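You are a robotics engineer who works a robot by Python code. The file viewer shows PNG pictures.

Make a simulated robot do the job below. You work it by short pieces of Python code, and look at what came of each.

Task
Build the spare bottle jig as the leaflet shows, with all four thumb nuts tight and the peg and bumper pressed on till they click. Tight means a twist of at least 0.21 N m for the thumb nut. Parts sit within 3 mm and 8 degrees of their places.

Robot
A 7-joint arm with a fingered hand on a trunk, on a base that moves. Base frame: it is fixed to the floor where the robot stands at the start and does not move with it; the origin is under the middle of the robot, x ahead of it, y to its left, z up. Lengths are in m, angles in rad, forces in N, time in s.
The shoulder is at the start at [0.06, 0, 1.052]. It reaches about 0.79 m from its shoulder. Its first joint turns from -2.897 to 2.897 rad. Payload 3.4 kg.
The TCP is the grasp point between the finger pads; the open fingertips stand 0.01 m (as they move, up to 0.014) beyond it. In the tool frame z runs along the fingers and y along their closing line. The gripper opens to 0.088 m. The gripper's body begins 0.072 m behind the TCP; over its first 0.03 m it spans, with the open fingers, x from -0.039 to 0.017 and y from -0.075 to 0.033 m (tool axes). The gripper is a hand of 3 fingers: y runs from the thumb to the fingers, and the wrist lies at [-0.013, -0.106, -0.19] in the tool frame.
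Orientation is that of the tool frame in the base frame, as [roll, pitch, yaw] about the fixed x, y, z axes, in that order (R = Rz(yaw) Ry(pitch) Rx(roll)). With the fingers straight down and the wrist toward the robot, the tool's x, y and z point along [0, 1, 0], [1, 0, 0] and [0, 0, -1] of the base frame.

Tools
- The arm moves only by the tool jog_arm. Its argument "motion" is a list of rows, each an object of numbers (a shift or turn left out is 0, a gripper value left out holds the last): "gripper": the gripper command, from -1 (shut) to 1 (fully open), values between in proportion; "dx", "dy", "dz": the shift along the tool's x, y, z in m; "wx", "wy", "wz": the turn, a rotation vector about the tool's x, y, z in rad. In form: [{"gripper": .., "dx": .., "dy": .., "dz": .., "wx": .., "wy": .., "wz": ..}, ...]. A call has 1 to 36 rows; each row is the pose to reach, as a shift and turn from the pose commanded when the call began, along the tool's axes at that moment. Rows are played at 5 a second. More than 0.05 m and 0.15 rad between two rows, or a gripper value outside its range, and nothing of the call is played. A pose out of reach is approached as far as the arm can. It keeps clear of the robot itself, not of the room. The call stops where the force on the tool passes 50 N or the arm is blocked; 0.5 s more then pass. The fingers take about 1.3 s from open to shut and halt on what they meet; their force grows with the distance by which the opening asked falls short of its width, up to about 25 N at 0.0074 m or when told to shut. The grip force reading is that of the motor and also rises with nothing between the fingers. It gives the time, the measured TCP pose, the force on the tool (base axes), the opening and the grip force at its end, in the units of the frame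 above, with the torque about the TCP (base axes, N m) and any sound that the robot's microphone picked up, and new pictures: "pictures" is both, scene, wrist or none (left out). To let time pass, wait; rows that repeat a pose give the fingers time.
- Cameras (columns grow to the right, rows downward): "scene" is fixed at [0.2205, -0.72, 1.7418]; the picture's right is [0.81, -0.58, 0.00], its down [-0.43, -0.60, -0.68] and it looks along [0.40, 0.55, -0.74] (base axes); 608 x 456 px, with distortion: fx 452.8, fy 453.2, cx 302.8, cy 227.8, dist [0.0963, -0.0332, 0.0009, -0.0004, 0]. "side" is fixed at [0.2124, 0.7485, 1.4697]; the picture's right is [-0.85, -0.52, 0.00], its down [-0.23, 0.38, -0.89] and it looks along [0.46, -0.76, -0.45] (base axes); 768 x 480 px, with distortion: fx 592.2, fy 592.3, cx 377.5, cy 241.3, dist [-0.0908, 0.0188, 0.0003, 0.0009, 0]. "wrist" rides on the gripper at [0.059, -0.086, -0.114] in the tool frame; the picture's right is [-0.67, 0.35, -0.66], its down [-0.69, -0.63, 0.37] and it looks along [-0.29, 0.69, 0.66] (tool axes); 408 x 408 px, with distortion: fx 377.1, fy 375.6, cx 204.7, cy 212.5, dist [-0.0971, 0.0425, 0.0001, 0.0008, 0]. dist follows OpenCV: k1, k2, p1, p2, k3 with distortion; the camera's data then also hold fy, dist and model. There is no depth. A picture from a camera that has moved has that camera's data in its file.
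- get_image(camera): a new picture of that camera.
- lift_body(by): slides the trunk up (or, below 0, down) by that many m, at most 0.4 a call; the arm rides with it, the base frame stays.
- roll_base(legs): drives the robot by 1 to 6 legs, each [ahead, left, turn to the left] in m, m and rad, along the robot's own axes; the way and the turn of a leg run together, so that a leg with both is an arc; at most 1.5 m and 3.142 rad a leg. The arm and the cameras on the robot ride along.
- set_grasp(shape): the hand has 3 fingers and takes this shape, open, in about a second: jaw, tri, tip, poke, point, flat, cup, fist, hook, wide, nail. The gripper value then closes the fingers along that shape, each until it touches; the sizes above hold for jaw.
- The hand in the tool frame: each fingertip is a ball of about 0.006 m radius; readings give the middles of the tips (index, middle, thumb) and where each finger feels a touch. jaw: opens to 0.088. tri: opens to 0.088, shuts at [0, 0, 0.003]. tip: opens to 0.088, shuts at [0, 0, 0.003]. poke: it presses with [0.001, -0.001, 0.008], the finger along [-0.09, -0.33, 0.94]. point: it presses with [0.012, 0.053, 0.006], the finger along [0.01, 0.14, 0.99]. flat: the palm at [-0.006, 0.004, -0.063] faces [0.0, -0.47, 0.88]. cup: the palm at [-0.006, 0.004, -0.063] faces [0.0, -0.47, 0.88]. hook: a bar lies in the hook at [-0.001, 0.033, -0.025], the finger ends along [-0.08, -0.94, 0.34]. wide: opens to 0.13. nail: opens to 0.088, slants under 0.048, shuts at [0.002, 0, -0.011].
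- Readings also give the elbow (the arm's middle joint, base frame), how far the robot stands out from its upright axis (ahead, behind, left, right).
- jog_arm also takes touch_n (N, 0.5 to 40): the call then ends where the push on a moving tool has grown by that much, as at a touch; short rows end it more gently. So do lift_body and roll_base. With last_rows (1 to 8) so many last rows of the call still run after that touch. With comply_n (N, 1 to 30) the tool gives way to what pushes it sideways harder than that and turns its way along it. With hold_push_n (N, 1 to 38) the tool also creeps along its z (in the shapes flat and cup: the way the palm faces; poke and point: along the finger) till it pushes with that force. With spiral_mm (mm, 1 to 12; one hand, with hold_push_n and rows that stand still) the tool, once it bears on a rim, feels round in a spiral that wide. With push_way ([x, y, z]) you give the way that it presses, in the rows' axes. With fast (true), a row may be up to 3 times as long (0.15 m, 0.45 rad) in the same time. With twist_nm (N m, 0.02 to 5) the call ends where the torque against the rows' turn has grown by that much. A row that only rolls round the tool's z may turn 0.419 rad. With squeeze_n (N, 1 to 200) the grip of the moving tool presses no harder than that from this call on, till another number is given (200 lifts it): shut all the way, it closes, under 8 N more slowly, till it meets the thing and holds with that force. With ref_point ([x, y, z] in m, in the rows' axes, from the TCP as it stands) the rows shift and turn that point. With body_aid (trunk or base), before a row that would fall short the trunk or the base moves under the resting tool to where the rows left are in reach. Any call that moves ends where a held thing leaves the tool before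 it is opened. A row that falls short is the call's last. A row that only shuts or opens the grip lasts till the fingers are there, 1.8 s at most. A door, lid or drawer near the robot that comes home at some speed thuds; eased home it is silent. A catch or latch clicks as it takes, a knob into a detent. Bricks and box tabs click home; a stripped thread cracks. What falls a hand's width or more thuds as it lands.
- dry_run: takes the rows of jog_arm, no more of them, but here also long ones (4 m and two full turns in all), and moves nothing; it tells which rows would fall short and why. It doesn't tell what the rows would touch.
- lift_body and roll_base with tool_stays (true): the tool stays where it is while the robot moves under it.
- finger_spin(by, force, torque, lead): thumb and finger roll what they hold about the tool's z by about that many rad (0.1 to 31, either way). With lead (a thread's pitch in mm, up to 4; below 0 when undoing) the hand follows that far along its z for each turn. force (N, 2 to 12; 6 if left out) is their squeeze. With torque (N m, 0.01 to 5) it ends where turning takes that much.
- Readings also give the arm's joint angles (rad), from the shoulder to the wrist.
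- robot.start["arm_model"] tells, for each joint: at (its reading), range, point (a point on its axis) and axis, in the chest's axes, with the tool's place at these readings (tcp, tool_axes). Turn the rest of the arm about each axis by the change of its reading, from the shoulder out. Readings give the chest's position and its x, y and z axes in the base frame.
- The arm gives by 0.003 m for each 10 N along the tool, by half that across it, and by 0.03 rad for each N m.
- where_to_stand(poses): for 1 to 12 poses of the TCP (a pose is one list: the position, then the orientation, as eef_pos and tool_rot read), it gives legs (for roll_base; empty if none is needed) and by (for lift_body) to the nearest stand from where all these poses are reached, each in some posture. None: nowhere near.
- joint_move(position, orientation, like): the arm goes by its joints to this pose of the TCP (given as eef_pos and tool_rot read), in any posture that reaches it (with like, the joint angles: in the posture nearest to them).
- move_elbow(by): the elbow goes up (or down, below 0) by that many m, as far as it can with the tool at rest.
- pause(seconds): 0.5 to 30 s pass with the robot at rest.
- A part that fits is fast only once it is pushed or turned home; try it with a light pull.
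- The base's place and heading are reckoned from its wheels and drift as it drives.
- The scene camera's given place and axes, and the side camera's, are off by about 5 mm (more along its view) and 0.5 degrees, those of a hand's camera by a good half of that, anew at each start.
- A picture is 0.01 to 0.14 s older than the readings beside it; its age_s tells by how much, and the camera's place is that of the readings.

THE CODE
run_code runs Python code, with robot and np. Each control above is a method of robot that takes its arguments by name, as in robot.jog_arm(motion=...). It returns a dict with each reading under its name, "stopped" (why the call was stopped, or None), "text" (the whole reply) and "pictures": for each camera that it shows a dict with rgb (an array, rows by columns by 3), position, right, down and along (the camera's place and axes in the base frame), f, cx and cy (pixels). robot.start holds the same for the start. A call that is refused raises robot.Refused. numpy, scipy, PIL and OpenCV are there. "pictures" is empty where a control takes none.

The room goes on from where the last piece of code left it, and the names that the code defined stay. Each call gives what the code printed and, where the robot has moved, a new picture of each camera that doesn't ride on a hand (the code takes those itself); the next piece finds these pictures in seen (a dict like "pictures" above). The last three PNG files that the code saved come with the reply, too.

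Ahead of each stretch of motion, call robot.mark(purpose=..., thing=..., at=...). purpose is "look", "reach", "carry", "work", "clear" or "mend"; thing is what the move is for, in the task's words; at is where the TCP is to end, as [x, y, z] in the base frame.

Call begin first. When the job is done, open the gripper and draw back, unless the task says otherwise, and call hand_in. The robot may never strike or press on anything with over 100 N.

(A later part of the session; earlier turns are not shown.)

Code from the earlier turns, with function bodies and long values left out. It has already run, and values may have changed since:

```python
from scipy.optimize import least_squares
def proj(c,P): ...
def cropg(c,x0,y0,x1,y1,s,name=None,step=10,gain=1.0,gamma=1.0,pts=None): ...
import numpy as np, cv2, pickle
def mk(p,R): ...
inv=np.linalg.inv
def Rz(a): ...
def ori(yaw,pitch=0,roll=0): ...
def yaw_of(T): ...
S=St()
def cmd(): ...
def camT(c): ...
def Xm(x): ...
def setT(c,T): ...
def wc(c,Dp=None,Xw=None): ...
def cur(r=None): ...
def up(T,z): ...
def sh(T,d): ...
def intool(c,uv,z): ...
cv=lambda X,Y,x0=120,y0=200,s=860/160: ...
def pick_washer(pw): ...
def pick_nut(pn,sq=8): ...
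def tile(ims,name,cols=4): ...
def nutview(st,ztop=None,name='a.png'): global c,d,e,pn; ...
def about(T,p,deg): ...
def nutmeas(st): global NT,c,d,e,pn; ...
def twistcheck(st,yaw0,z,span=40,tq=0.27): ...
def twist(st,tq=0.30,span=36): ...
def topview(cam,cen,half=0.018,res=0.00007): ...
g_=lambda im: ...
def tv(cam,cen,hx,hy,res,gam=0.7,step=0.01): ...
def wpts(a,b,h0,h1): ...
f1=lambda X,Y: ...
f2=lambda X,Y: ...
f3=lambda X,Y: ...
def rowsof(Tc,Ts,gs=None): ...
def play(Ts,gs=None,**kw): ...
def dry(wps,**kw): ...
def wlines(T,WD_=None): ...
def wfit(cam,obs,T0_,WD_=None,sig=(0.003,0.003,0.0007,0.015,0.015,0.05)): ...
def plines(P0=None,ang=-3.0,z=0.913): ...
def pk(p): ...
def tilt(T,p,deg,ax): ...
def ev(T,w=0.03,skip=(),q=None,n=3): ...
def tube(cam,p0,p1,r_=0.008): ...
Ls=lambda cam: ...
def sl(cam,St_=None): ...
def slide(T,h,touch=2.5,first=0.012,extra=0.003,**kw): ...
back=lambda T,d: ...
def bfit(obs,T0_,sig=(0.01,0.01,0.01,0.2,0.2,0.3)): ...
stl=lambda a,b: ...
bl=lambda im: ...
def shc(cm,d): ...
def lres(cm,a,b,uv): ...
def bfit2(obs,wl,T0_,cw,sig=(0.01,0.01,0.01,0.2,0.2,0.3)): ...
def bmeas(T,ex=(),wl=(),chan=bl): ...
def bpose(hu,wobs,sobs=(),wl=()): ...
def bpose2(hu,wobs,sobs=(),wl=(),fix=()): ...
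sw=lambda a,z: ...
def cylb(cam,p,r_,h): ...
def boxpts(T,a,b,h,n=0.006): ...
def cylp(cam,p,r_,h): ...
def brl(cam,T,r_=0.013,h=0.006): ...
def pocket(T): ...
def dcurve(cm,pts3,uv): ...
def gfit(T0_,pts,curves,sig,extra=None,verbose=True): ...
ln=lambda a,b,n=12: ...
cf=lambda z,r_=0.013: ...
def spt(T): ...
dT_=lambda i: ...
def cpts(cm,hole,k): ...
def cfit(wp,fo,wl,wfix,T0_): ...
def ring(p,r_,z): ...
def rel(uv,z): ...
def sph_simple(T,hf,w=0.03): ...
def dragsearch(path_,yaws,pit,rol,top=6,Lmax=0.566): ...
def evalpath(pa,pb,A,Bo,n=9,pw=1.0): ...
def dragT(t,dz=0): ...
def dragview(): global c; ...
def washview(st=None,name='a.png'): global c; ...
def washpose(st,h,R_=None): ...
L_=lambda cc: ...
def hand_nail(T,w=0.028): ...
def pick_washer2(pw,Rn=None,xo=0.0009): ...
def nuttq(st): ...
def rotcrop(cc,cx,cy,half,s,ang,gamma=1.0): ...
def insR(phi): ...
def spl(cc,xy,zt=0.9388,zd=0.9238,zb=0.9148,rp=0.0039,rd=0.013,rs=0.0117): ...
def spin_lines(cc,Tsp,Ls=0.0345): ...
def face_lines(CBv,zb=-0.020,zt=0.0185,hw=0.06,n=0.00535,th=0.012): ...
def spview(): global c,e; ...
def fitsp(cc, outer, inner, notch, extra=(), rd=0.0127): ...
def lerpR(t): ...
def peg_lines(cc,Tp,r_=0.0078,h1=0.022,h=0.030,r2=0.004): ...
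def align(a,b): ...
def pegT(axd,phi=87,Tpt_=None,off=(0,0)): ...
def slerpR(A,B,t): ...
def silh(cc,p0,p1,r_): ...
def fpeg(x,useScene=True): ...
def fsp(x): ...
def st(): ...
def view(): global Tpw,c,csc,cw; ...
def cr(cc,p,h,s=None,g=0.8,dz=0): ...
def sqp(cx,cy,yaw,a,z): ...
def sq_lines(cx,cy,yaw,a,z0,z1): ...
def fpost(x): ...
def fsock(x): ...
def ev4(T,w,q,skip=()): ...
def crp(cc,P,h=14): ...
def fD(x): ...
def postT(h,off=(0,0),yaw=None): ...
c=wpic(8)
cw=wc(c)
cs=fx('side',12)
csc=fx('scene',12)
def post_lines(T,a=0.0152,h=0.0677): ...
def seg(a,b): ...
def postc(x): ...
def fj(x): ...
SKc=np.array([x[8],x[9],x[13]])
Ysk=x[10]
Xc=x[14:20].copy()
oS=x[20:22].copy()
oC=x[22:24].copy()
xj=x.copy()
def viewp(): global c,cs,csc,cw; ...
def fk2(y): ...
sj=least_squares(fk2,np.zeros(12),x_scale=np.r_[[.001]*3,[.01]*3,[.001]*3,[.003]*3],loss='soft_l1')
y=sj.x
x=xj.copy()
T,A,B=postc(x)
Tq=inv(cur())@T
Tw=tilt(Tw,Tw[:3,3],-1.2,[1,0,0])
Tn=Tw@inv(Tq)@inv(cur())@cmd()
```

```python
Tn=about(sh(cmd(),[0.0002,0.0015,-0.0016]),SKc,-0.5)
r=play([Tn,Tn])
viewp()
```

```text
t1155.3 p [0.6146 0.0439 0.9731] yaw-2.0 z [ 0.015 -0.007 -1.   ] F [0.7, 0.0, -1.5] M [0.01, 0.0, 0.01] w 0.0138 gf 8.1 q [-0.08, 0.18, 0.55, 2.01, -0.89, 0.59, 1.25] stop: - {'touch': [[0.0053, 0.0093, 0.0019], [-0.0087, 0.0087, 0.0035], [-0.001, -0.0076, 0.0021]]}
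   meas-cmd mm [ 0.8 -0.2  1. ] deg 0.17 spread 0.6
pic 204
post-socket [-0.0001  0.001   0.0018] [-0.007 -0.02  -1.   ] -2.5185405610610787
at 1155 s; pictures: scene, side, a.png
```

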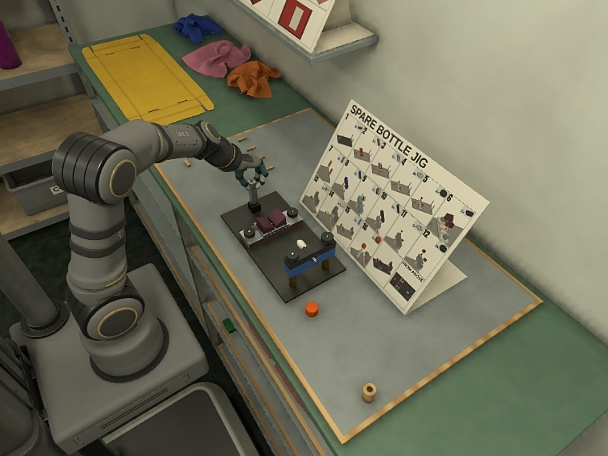

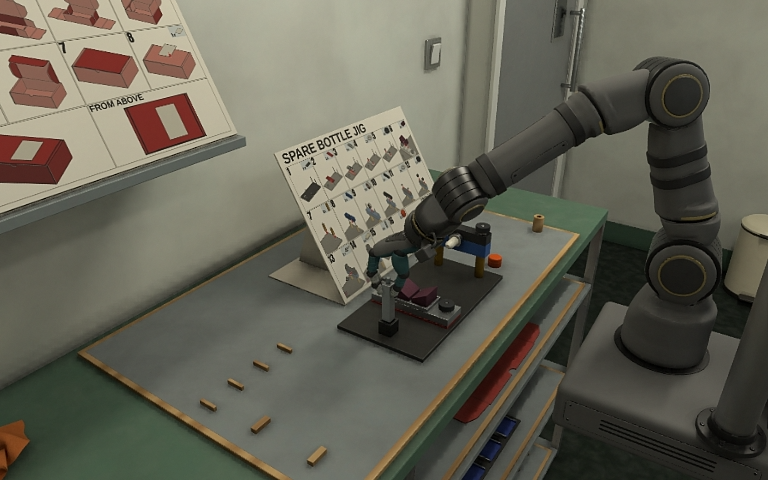

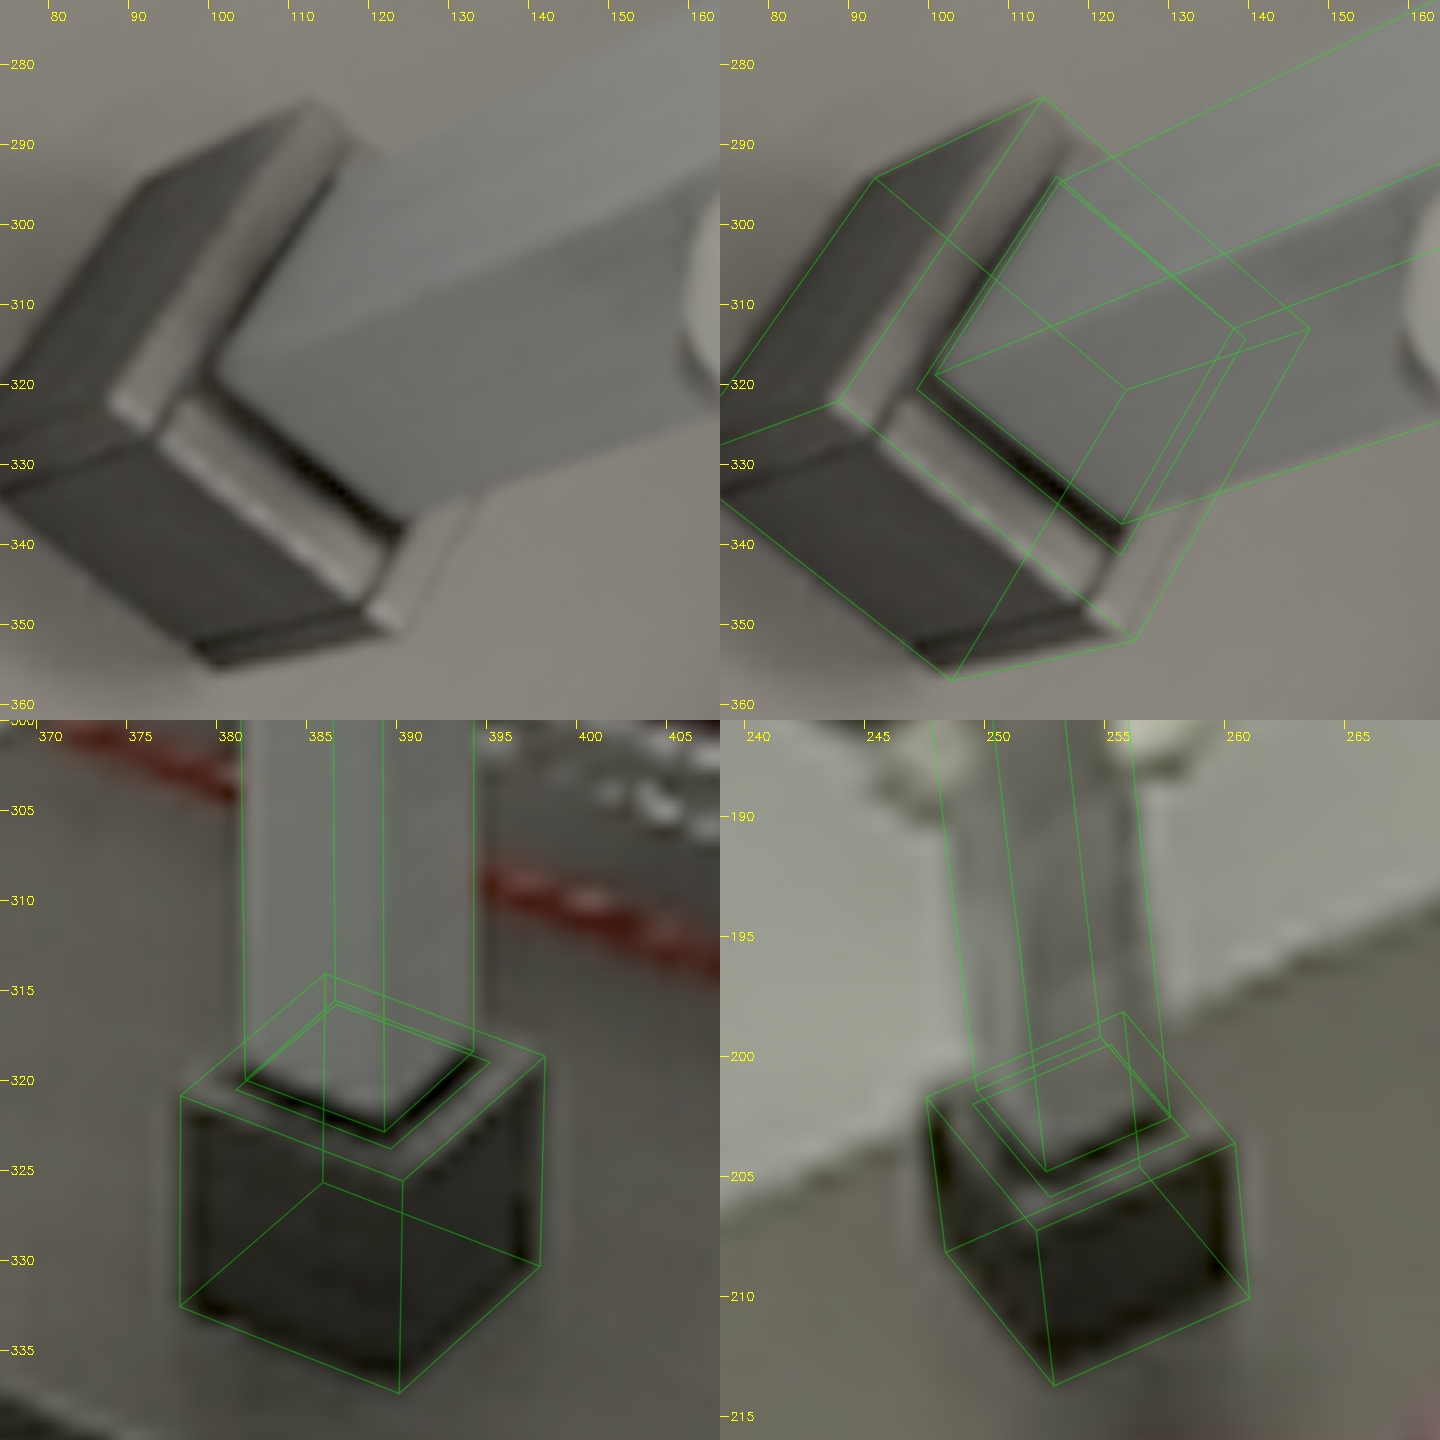

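```python
T1=sh(cmd(),[0,-0.0002,0])
Ts=[sh(T1,[0,-0.01*max(0,d-0.004),-d]) for d in (0.0015,0.003,0.0045,0.007,0.011,0.015,0.019,0.022,0.024,0.026,0.028,0.030,0.032)]
r=play(Ts,touch_n=3); print(r['stopped'],r.get('heard'))
viewp()
```

```text
t1156.6 p [0.6142 0.0435 0.9712] yaw-2.0 z [ 0.014 -0.008 -1.   ] F [0.4, -0.2, 0.6] M [-0.01, 0.03, 0.01] w 0.0139 gf 8.2 q [-0.08, 0.18, 0.55, 2.01, -0.9, 0.58, 1.26] stop: stopped in row 4: the force on the tool changed by as much as was asked; the commanded pos {'touch': [[0.0053, 0.0088, 0.0017], [-0.0089, 0.0093, 0.0023], [-0.001, -0.0069, 0.0016]]}
   meas-cmd mm [0.3 0.1 1.1] deg 0.21 spread 0.5
stopped in row 4: the force on the tool changed by as much as was asked; the commanded pose now lies on the row's line, as far along as the tool got None
pic 205
post-socket [-0.0005  0.0005 -0.0001] [-0.008 -0.021 -1.   ] -2.5385449476531003
at 1157 s; pictures: scene, side, a.png
```

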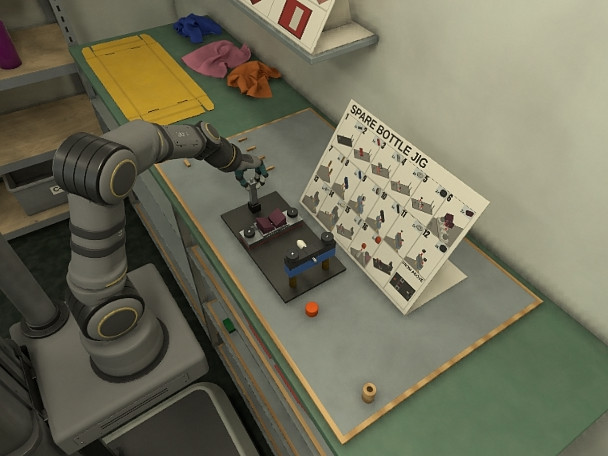

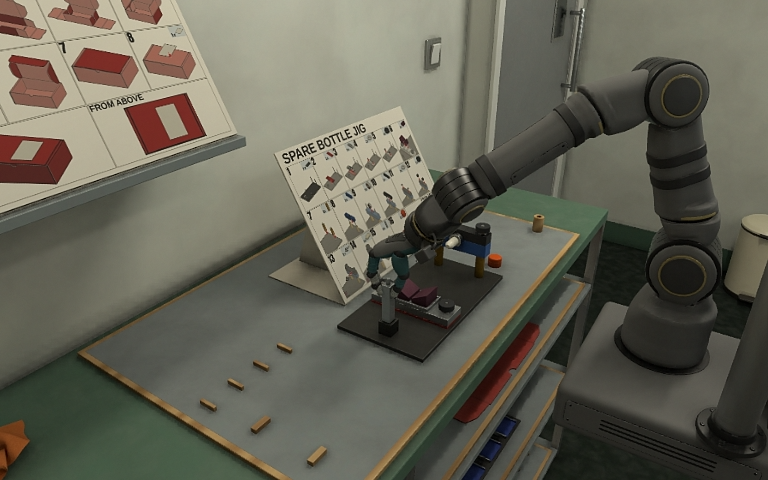

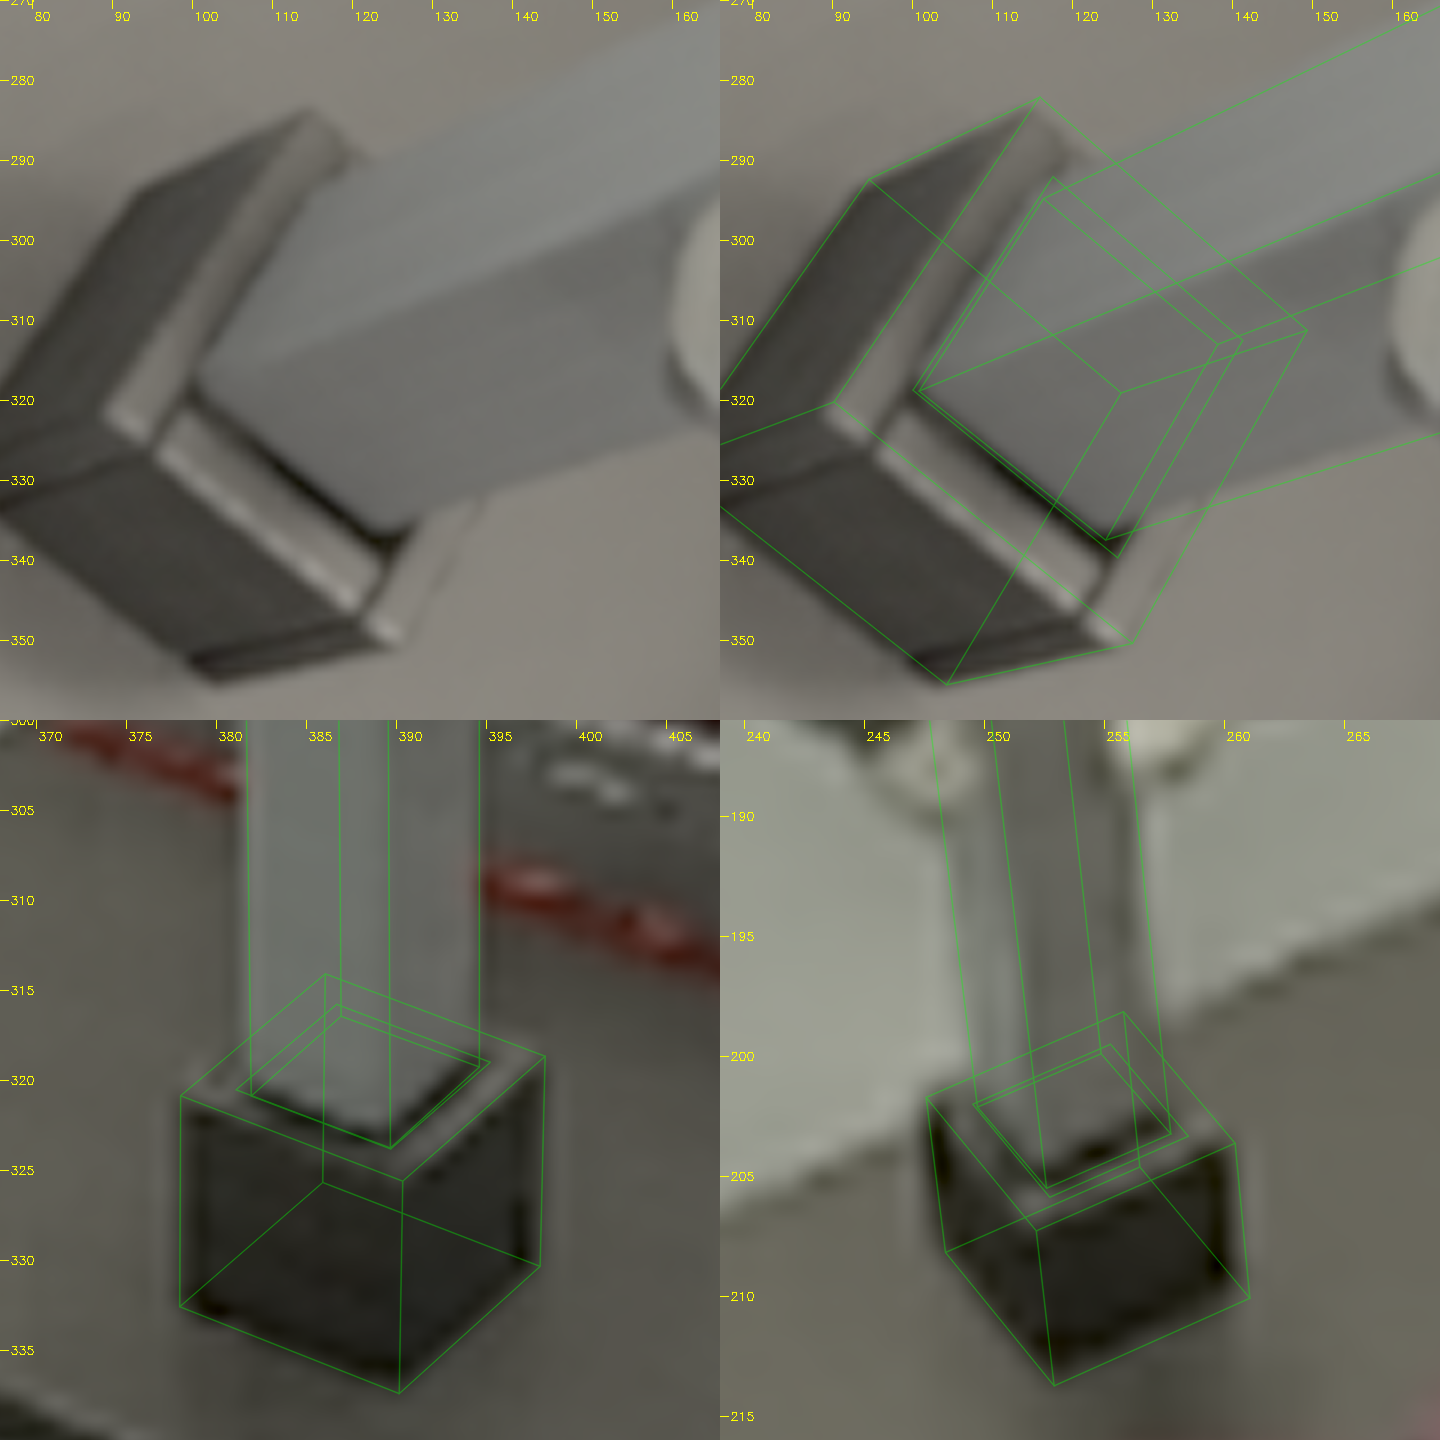

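```python
print(S.r['time_s'], (cur()@Tq)[:3,3]-SKc)
Tn=sh(cmd(),[0.0,-0.0009,0.0019])
r=play([up(cmd(),0.0019),Tn,Tn])
viewp()
```

```text
1156.6 [-0.0005  0.0005 -0.0001]
t1157.4 p [0.6141 0.0432 0.9732] yaw-1.9 z [ 0.015 -0.007 -1.   ] F [-0.8, 0.4, -1.2] M [-0.02, 0.0, 0.01] w 0.0138 gf 7.4 q [-0.08, 0.18, 0.55, 2.01, -0.89, 0.58, 1.25] stop: - {'touch': [[0.0046, 0.0095, 0.0019], [-0.0098, 0.0094, 0.0039], [-0.0008, -0.0071, 0.0015]]}
   meas-cmd mm [0.2 0.7 1.1] deg 0.18 spread 0.6
pic 206
post-socket [-0.0006  0.0002  0.0018] [-0.007 -0.02  -1.   ] -2.491504480861567
at 1157 s; pictures: scene, side, a.png
```

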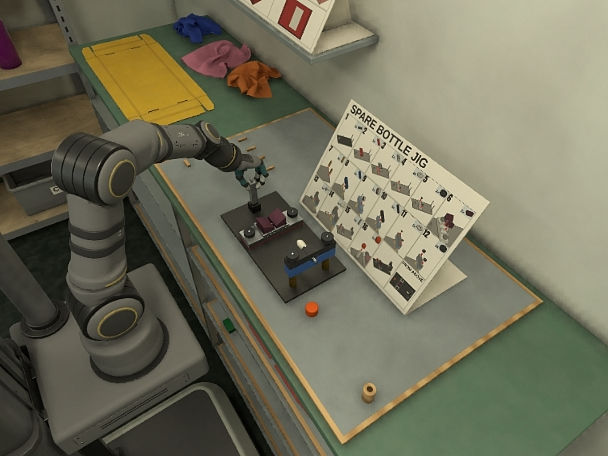

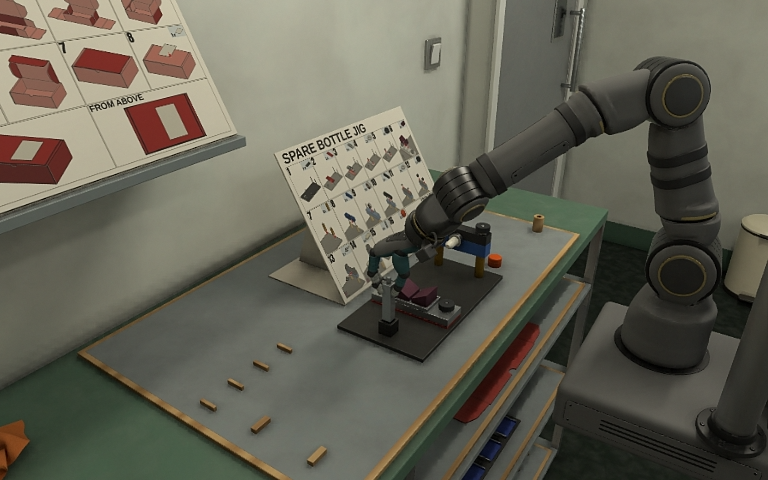

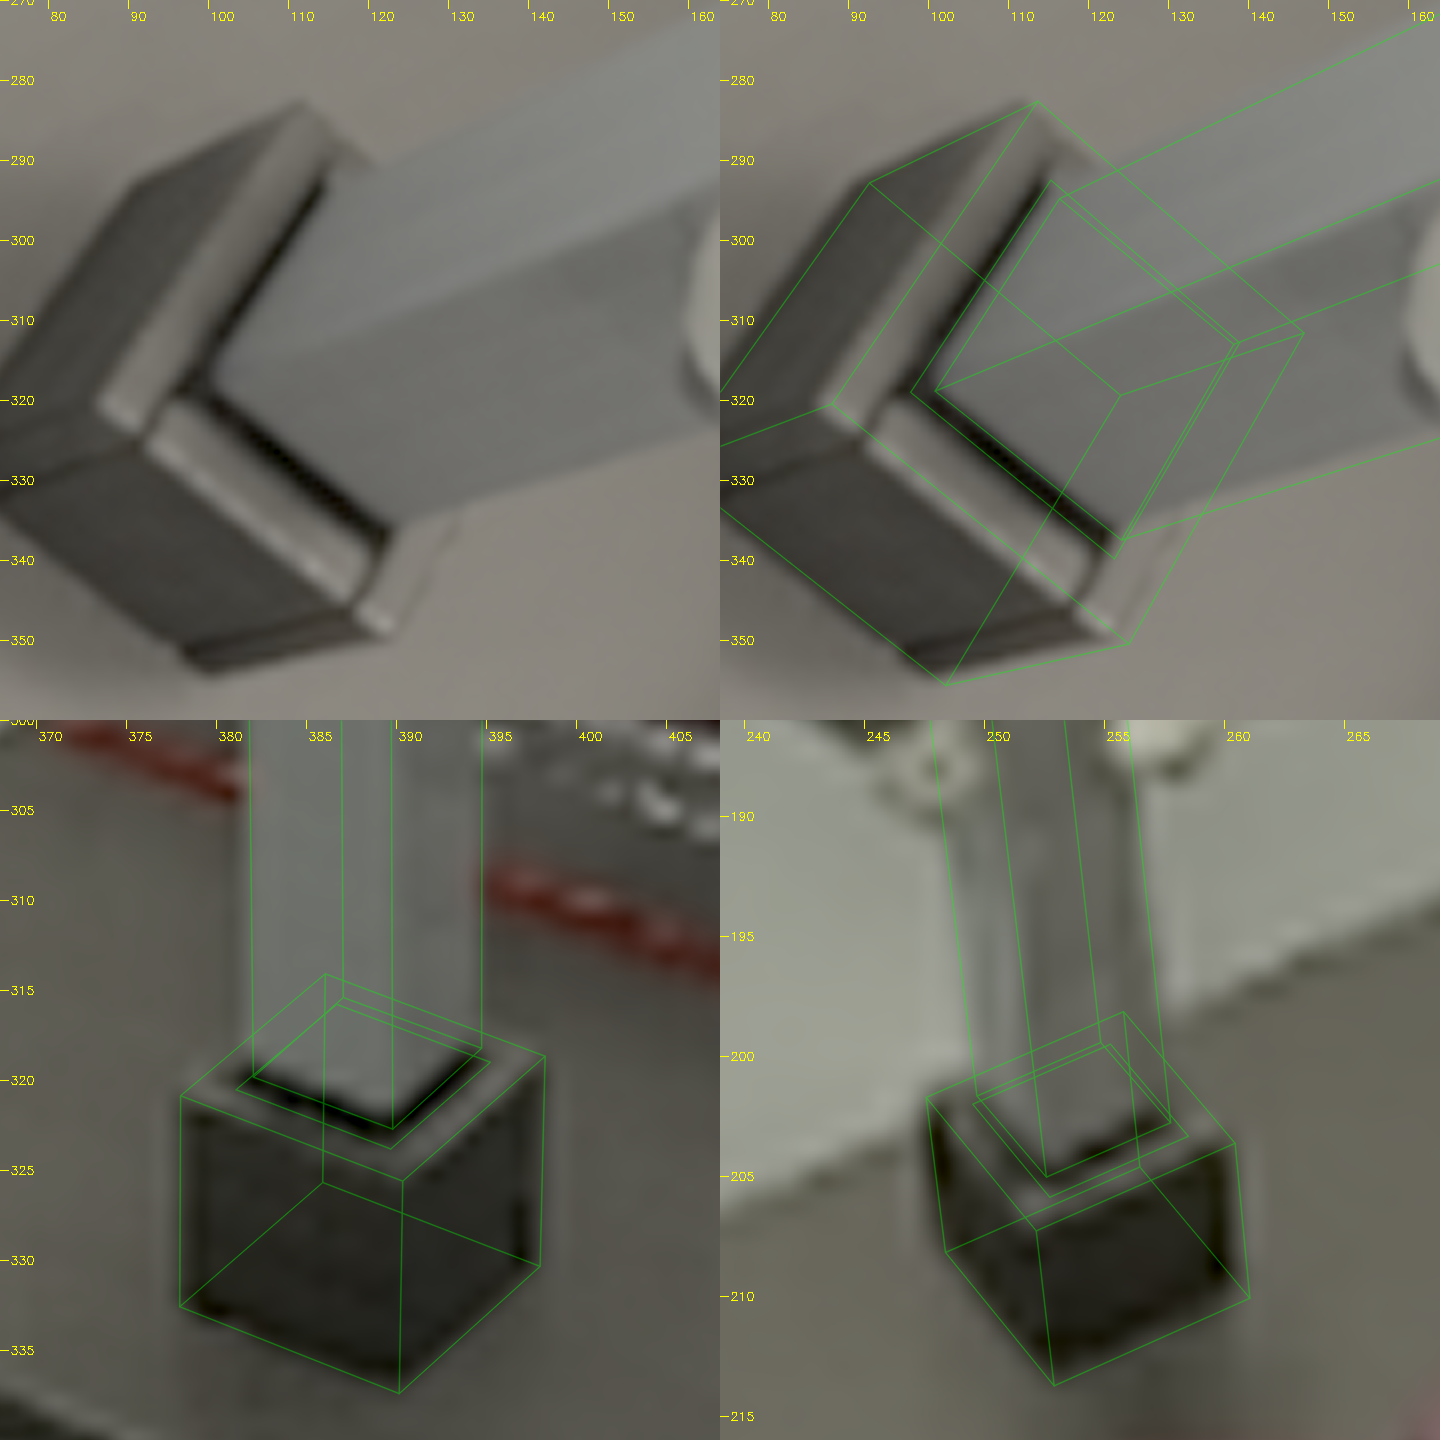

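```python
T1=sh(cmd(),[-0.0002,-0.0006,0])
Ts=[T1]+[sh(T1,[0,-0.01*max(0,d-0.004),-d]) for d in (0.001,0.002,0.003,0.0045,0.007,0.011,0.015,0.019,0.022,0.024,0.026,0.028,0.030,0.032)]
r=play(Ts,touch_n=3); print(r['stopped'],r.get('heard'))
viewp()
```

```text
t1159.1 p [0.6137 0.0421 0.9713] yaw-2.0 z [ 0.015 -0.007 -1.   ] F [0.0, 0.0, 0.1] M [0.0, 0.01, -0.02] w 0.0132 gf 7.9 q [-0.08, 0.18, 0.54, 2.02, -0.89, 0.58, 1.26] stop: stopped in row 6: the force on the tool changed by as much as was asked; the commanded pos {'touch': [[0.0046, 0.0093, 0.0027], [-0.0091, 0.0098, 0.003], [-0.0003, -0.0072, 0.0022]]}
   meas-cmd mm [0.  0.3 0.9] deg 0.13 spread 0.8
stopped in row 6: the force on the tool changed by as much as was asked; the commanded pose now lies on the row's line, as far along as the tool got None
pic 207
post-socket [-0.0009 -0.0008 -0.0001] [-0.007 -0.02  -1.   ] -2.5667145098624733
at 1159 s; pictures: scene, side, a.png
```

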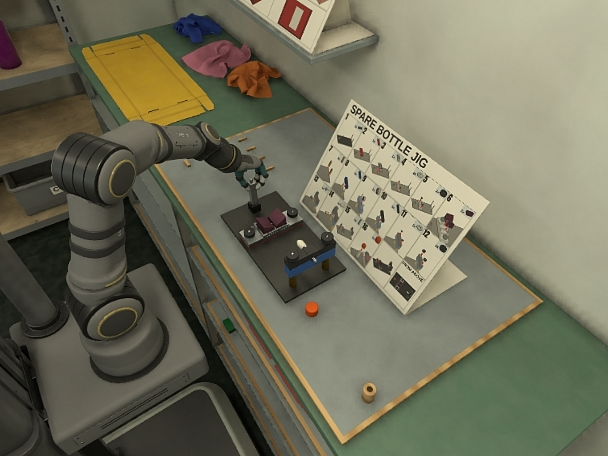

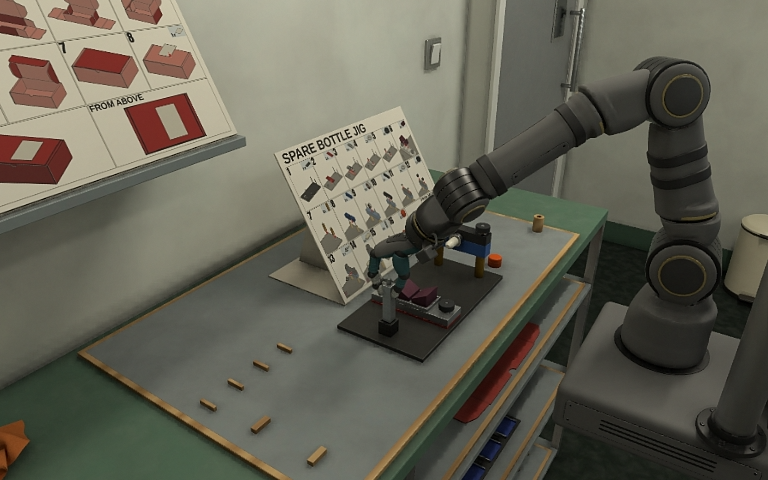

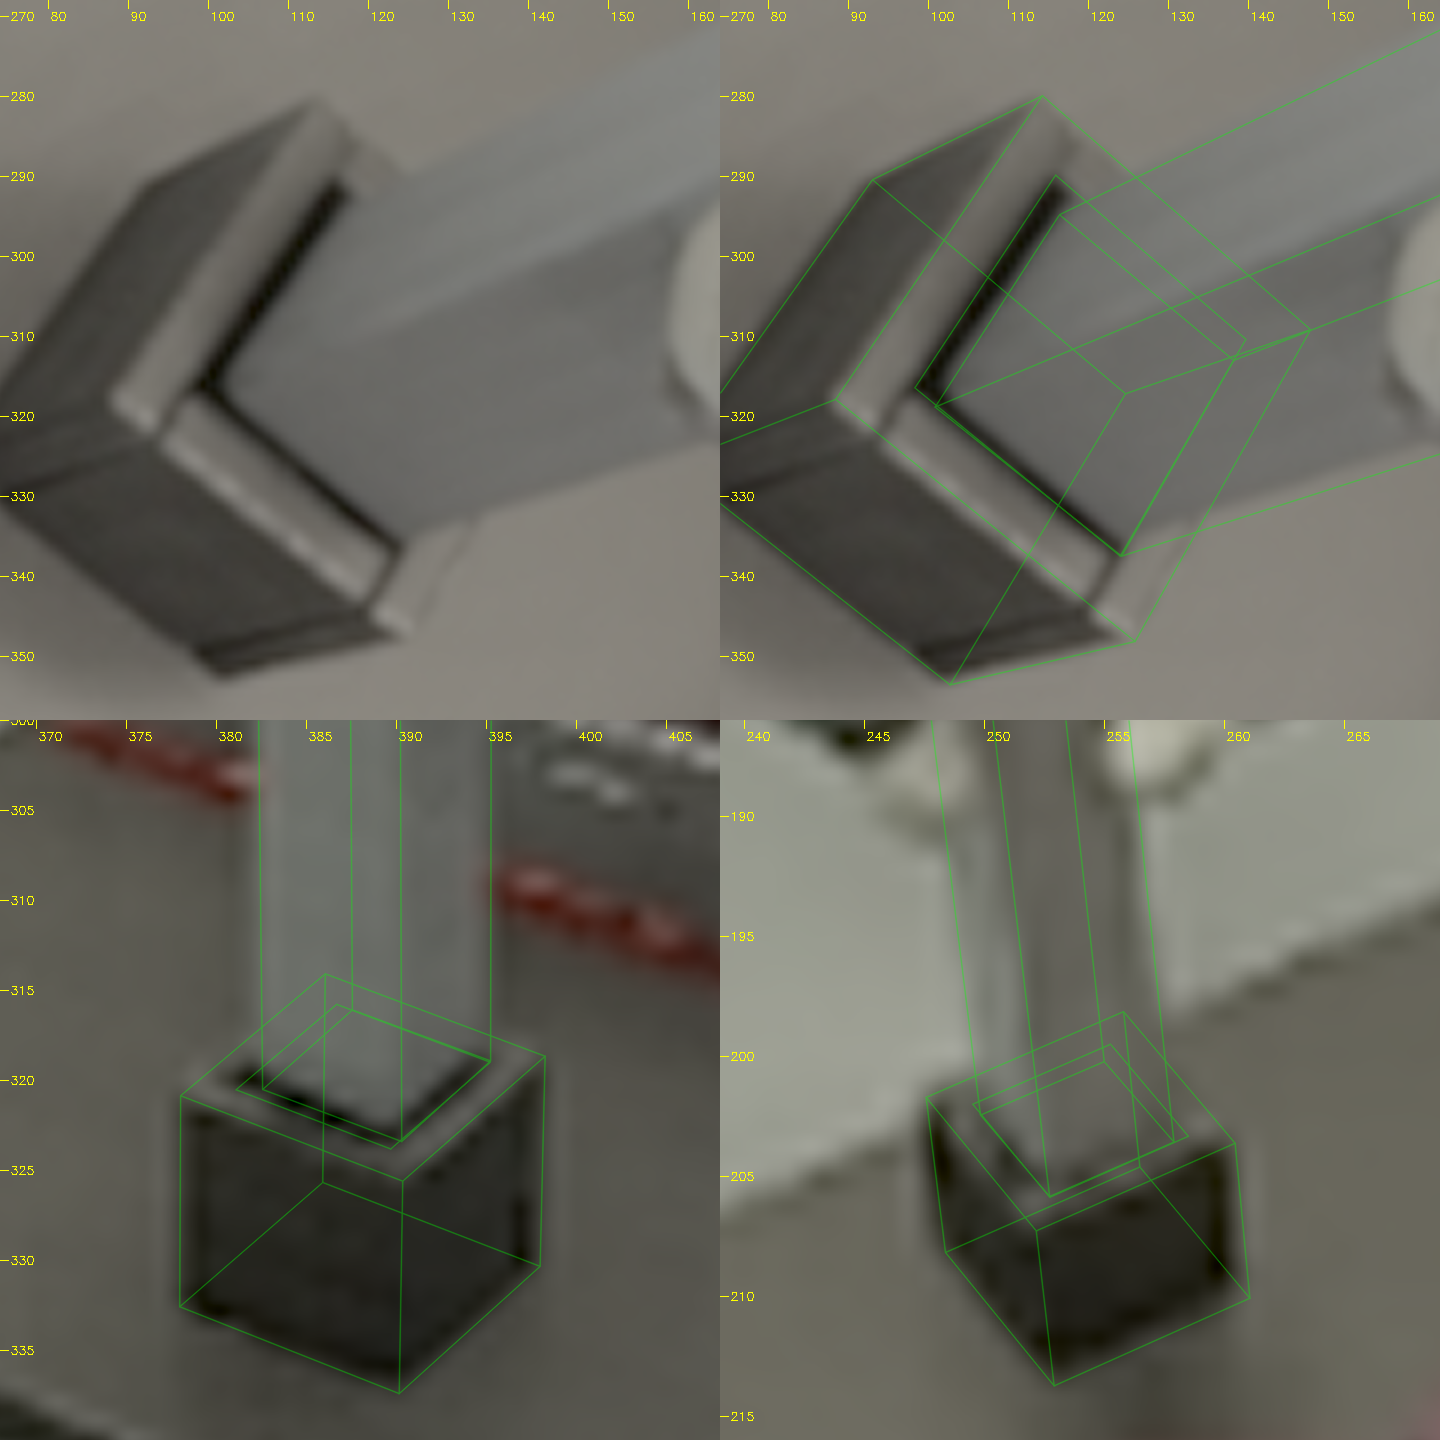

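```python
T1=cmd()
Ts=[sh(T1,np.array(d)*0.001) for d in ((0.1,0.5,0),(0.2,1.0,-0.1),(0.4,1.5,-0.2),(0.8,1.6,-0.3),(0.6,1.3,-0.5),(0.4,1.0,-0.7),(0.4,1.0,-0.7))]
r=play(Ts); print(r.get('mean force'))
viewp()
```

```text
t1160.7 p [0.6139 0.0438 0.9704] yaw-2.0 z [ 0.014 -0.008 -1.   ] F [-0.5, -0.7, 1.0] M [0.0, -0.01, 0.0] w 0.0136 gf 7.4 q [-0.09, 0.18, 0.54, 2.01, -0.9, 0.58, 1.26] stop: - {'touch': [[0.0049, 0.0086, 0.0019], [-0.0102, 0.0088, 0.0019], [-0.0006, -0.0075, 0.0019]]}
   meas-cmd mm [-0.2  1.   0.7] deg 0.12 spread 0.8
None
pic 208
post-socket [-0.0009  0.0008 -0.0009] [-0.008 -0.021 -1.   ] -2.520416492614117
at 1161 s; pictures: scene, side, a.png
```

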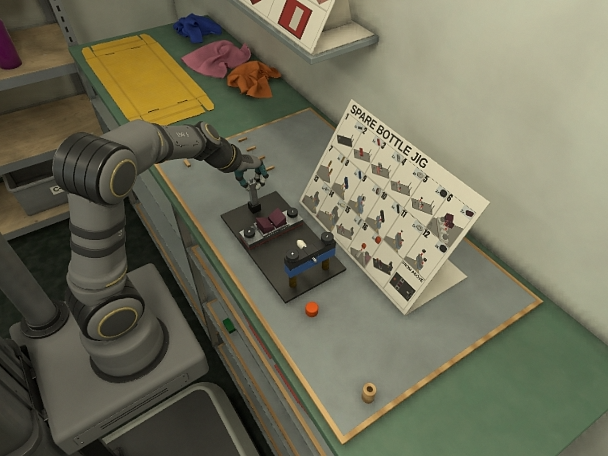

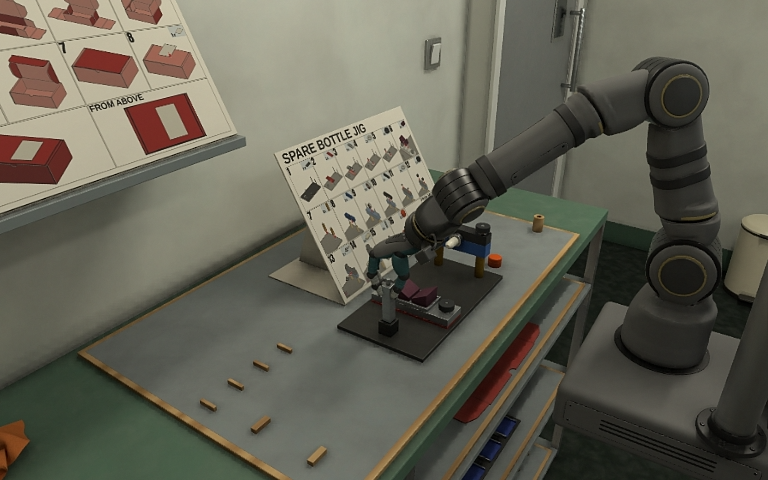

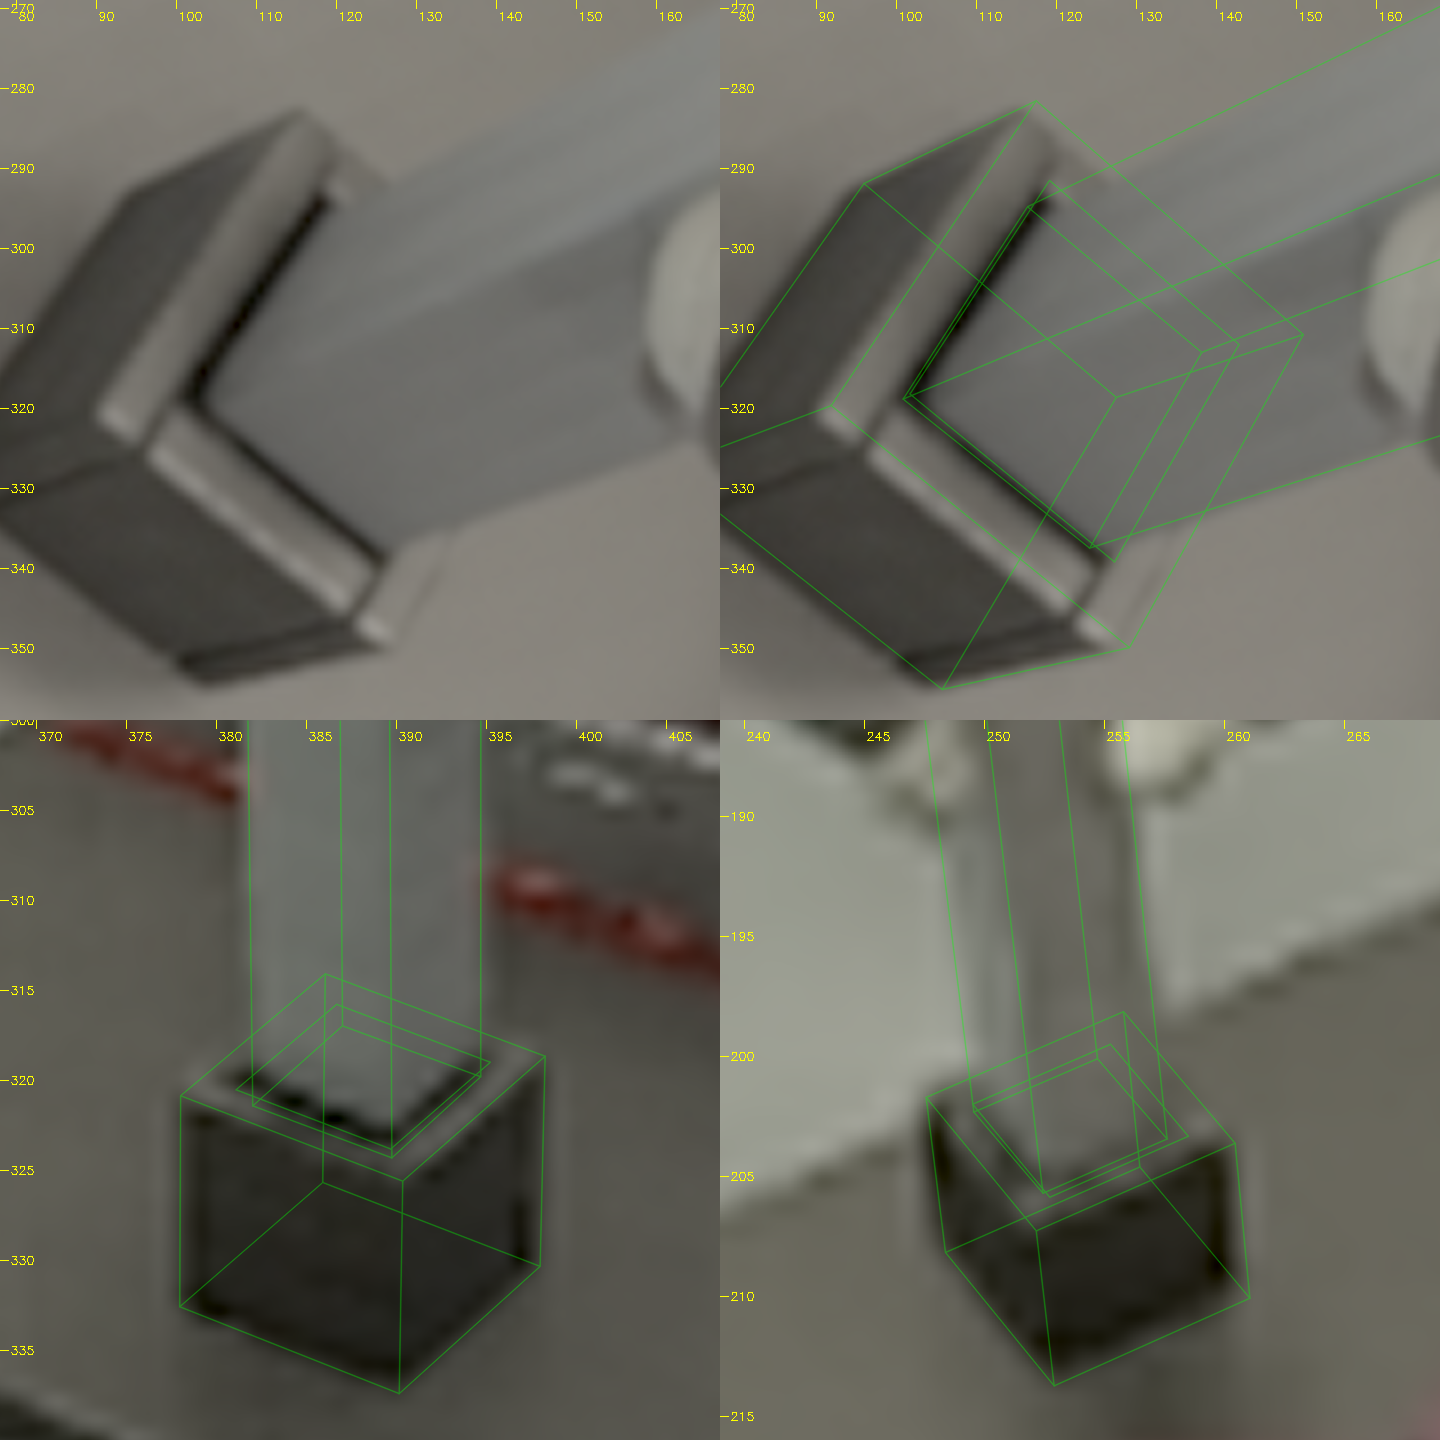

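```python
from scipy.ndimage import map_coordinates
def gaps(pid):
    cc=wc(pid); cc=setT(cc,camT(cc)@Xm(Xc)); img=(cc['f32'] if 'f32' in cc else cc['rgb'].astype(np.float32)).mean(2)
    SI=sqp(xj[8],xj[9],xj[10],xj[12],xj[13]); out=[]
    for a,b,inw in ((SI[2],SI[3],-Rz(Ysk)[:,1]),(SI[3],SI[0],Rz(Ysk)[:,0])):
        row=[]
        for t0,t1 in ((0.2,0.45),(0.55,0.8)):
            s=np.arange(-0.0028,0.0045,0.0001); pr=[]
            for t in np.linspace(t0,t1,9):
                u=proj(cc,a+(b-a)*t+s[:,None]*inw); pr.append(map_coordinates(img,[u[:,1],u[:,0]],order=3))
            p=np.mean(pr,0); i0=p.argmin(); lo=np.median(p[max(0,i0-24):max(1,i0-16)]); hi=np.median(p[i0+16:i0+24]) if i0+17<len(p) else p[-1]
            bg=np.where(np.arange(len(p))<i0,lo,hi); m=abs(np.arange(len(p))-i0)<17
            row.append(round(float((((bg-p)/bg)[m]).sum()*0.1),2))
        out.append(row)
    return out
for pid in (201,202,205,207,208): print(pid,'gap +y (far,near), gap -x (left,right) mm',gaps(pid))
tile([cropg(wc(208),85,275,145,355,14,None,step=5,gamma=0.6),cropg(wc(208),175,245,245,310,12,None,step=5,gamma=0.7)],'a.png',2)
```

```text
201 gap +y (far,near), gap -x (left,right) mm [[2.37, 2.43], [1.82, 1.95]]
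202 gap +y (far,near), gap -x (left,right) mm [[2.0, 2.34], [2.22, 2.35]]
205 gap +y (far,near), gap -x (left,right) mm [[0.61, 0.72], [1.41, 1.61]]
207 gap +y (far,near), gap -x (left,right) mm [[1.99, 1.9], [1.38, 1.46]]
208 gap +y (far,near), gap -x (left,right) mm [[1.74, 1.81], [1.29, 1.33]]
at 1161 s; pictures: a.png
```

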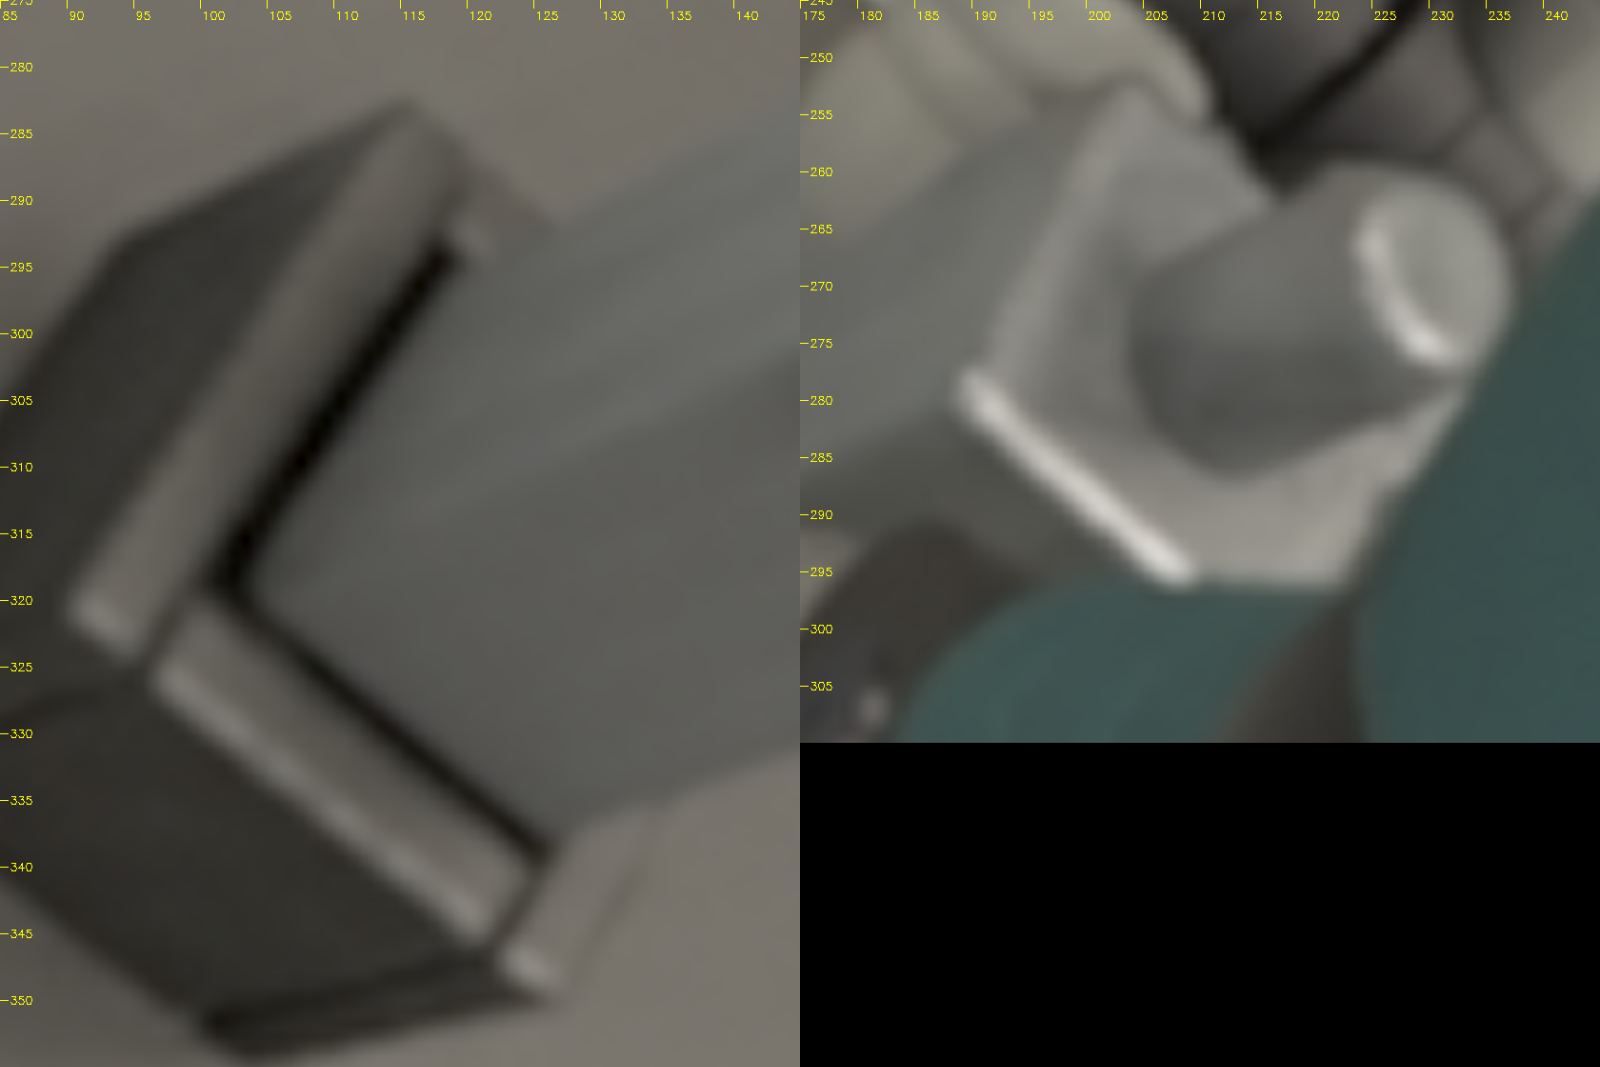

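```python
T1=cmd()
Ts=[sh(T1,np.array(d)*0.001) for d in ((0.4,0.3,0.3),(0.8,0.6,0.5),(1.1,0.8,0.5),(1.1,0.8,0.2),(1.1,0.8,-0.2),(1.1,0.8,-0.2))]
r=play(Ts)
viewp(); print(gaps(c['id']))
```

```text
t1161.9 p [0.6155 0.0445 0.9705] yaw-2.0 z [ 0.015 -0.007 -1.   ] F [-0.3, 0.2, -0.4] M [0.01, 0.0, -0.01] w 0.0136 gf 8.2 q [-0.09, 0.19, 0.54, 2.0, -0.9, 0.58, 1.26] stop: - {'touch': [[0.0053, 0.009, 0.0025], [-0.0096, 0.0081, 0.0031], [-0.0012, -0.0071, 0.0017]]}
   meas-cmd mm [0.2 0.7 1.1] deg 0.14 spread 0.3
pic 209
post-socket [ 0.0008  0.0015 -0.0008] [-0.007 -0.02  -1.   ] -2.576037399989633
[[0.69, 0.79], [1.52, 1.54]]
at 1162 s; pictures: scene, side, a.png
```

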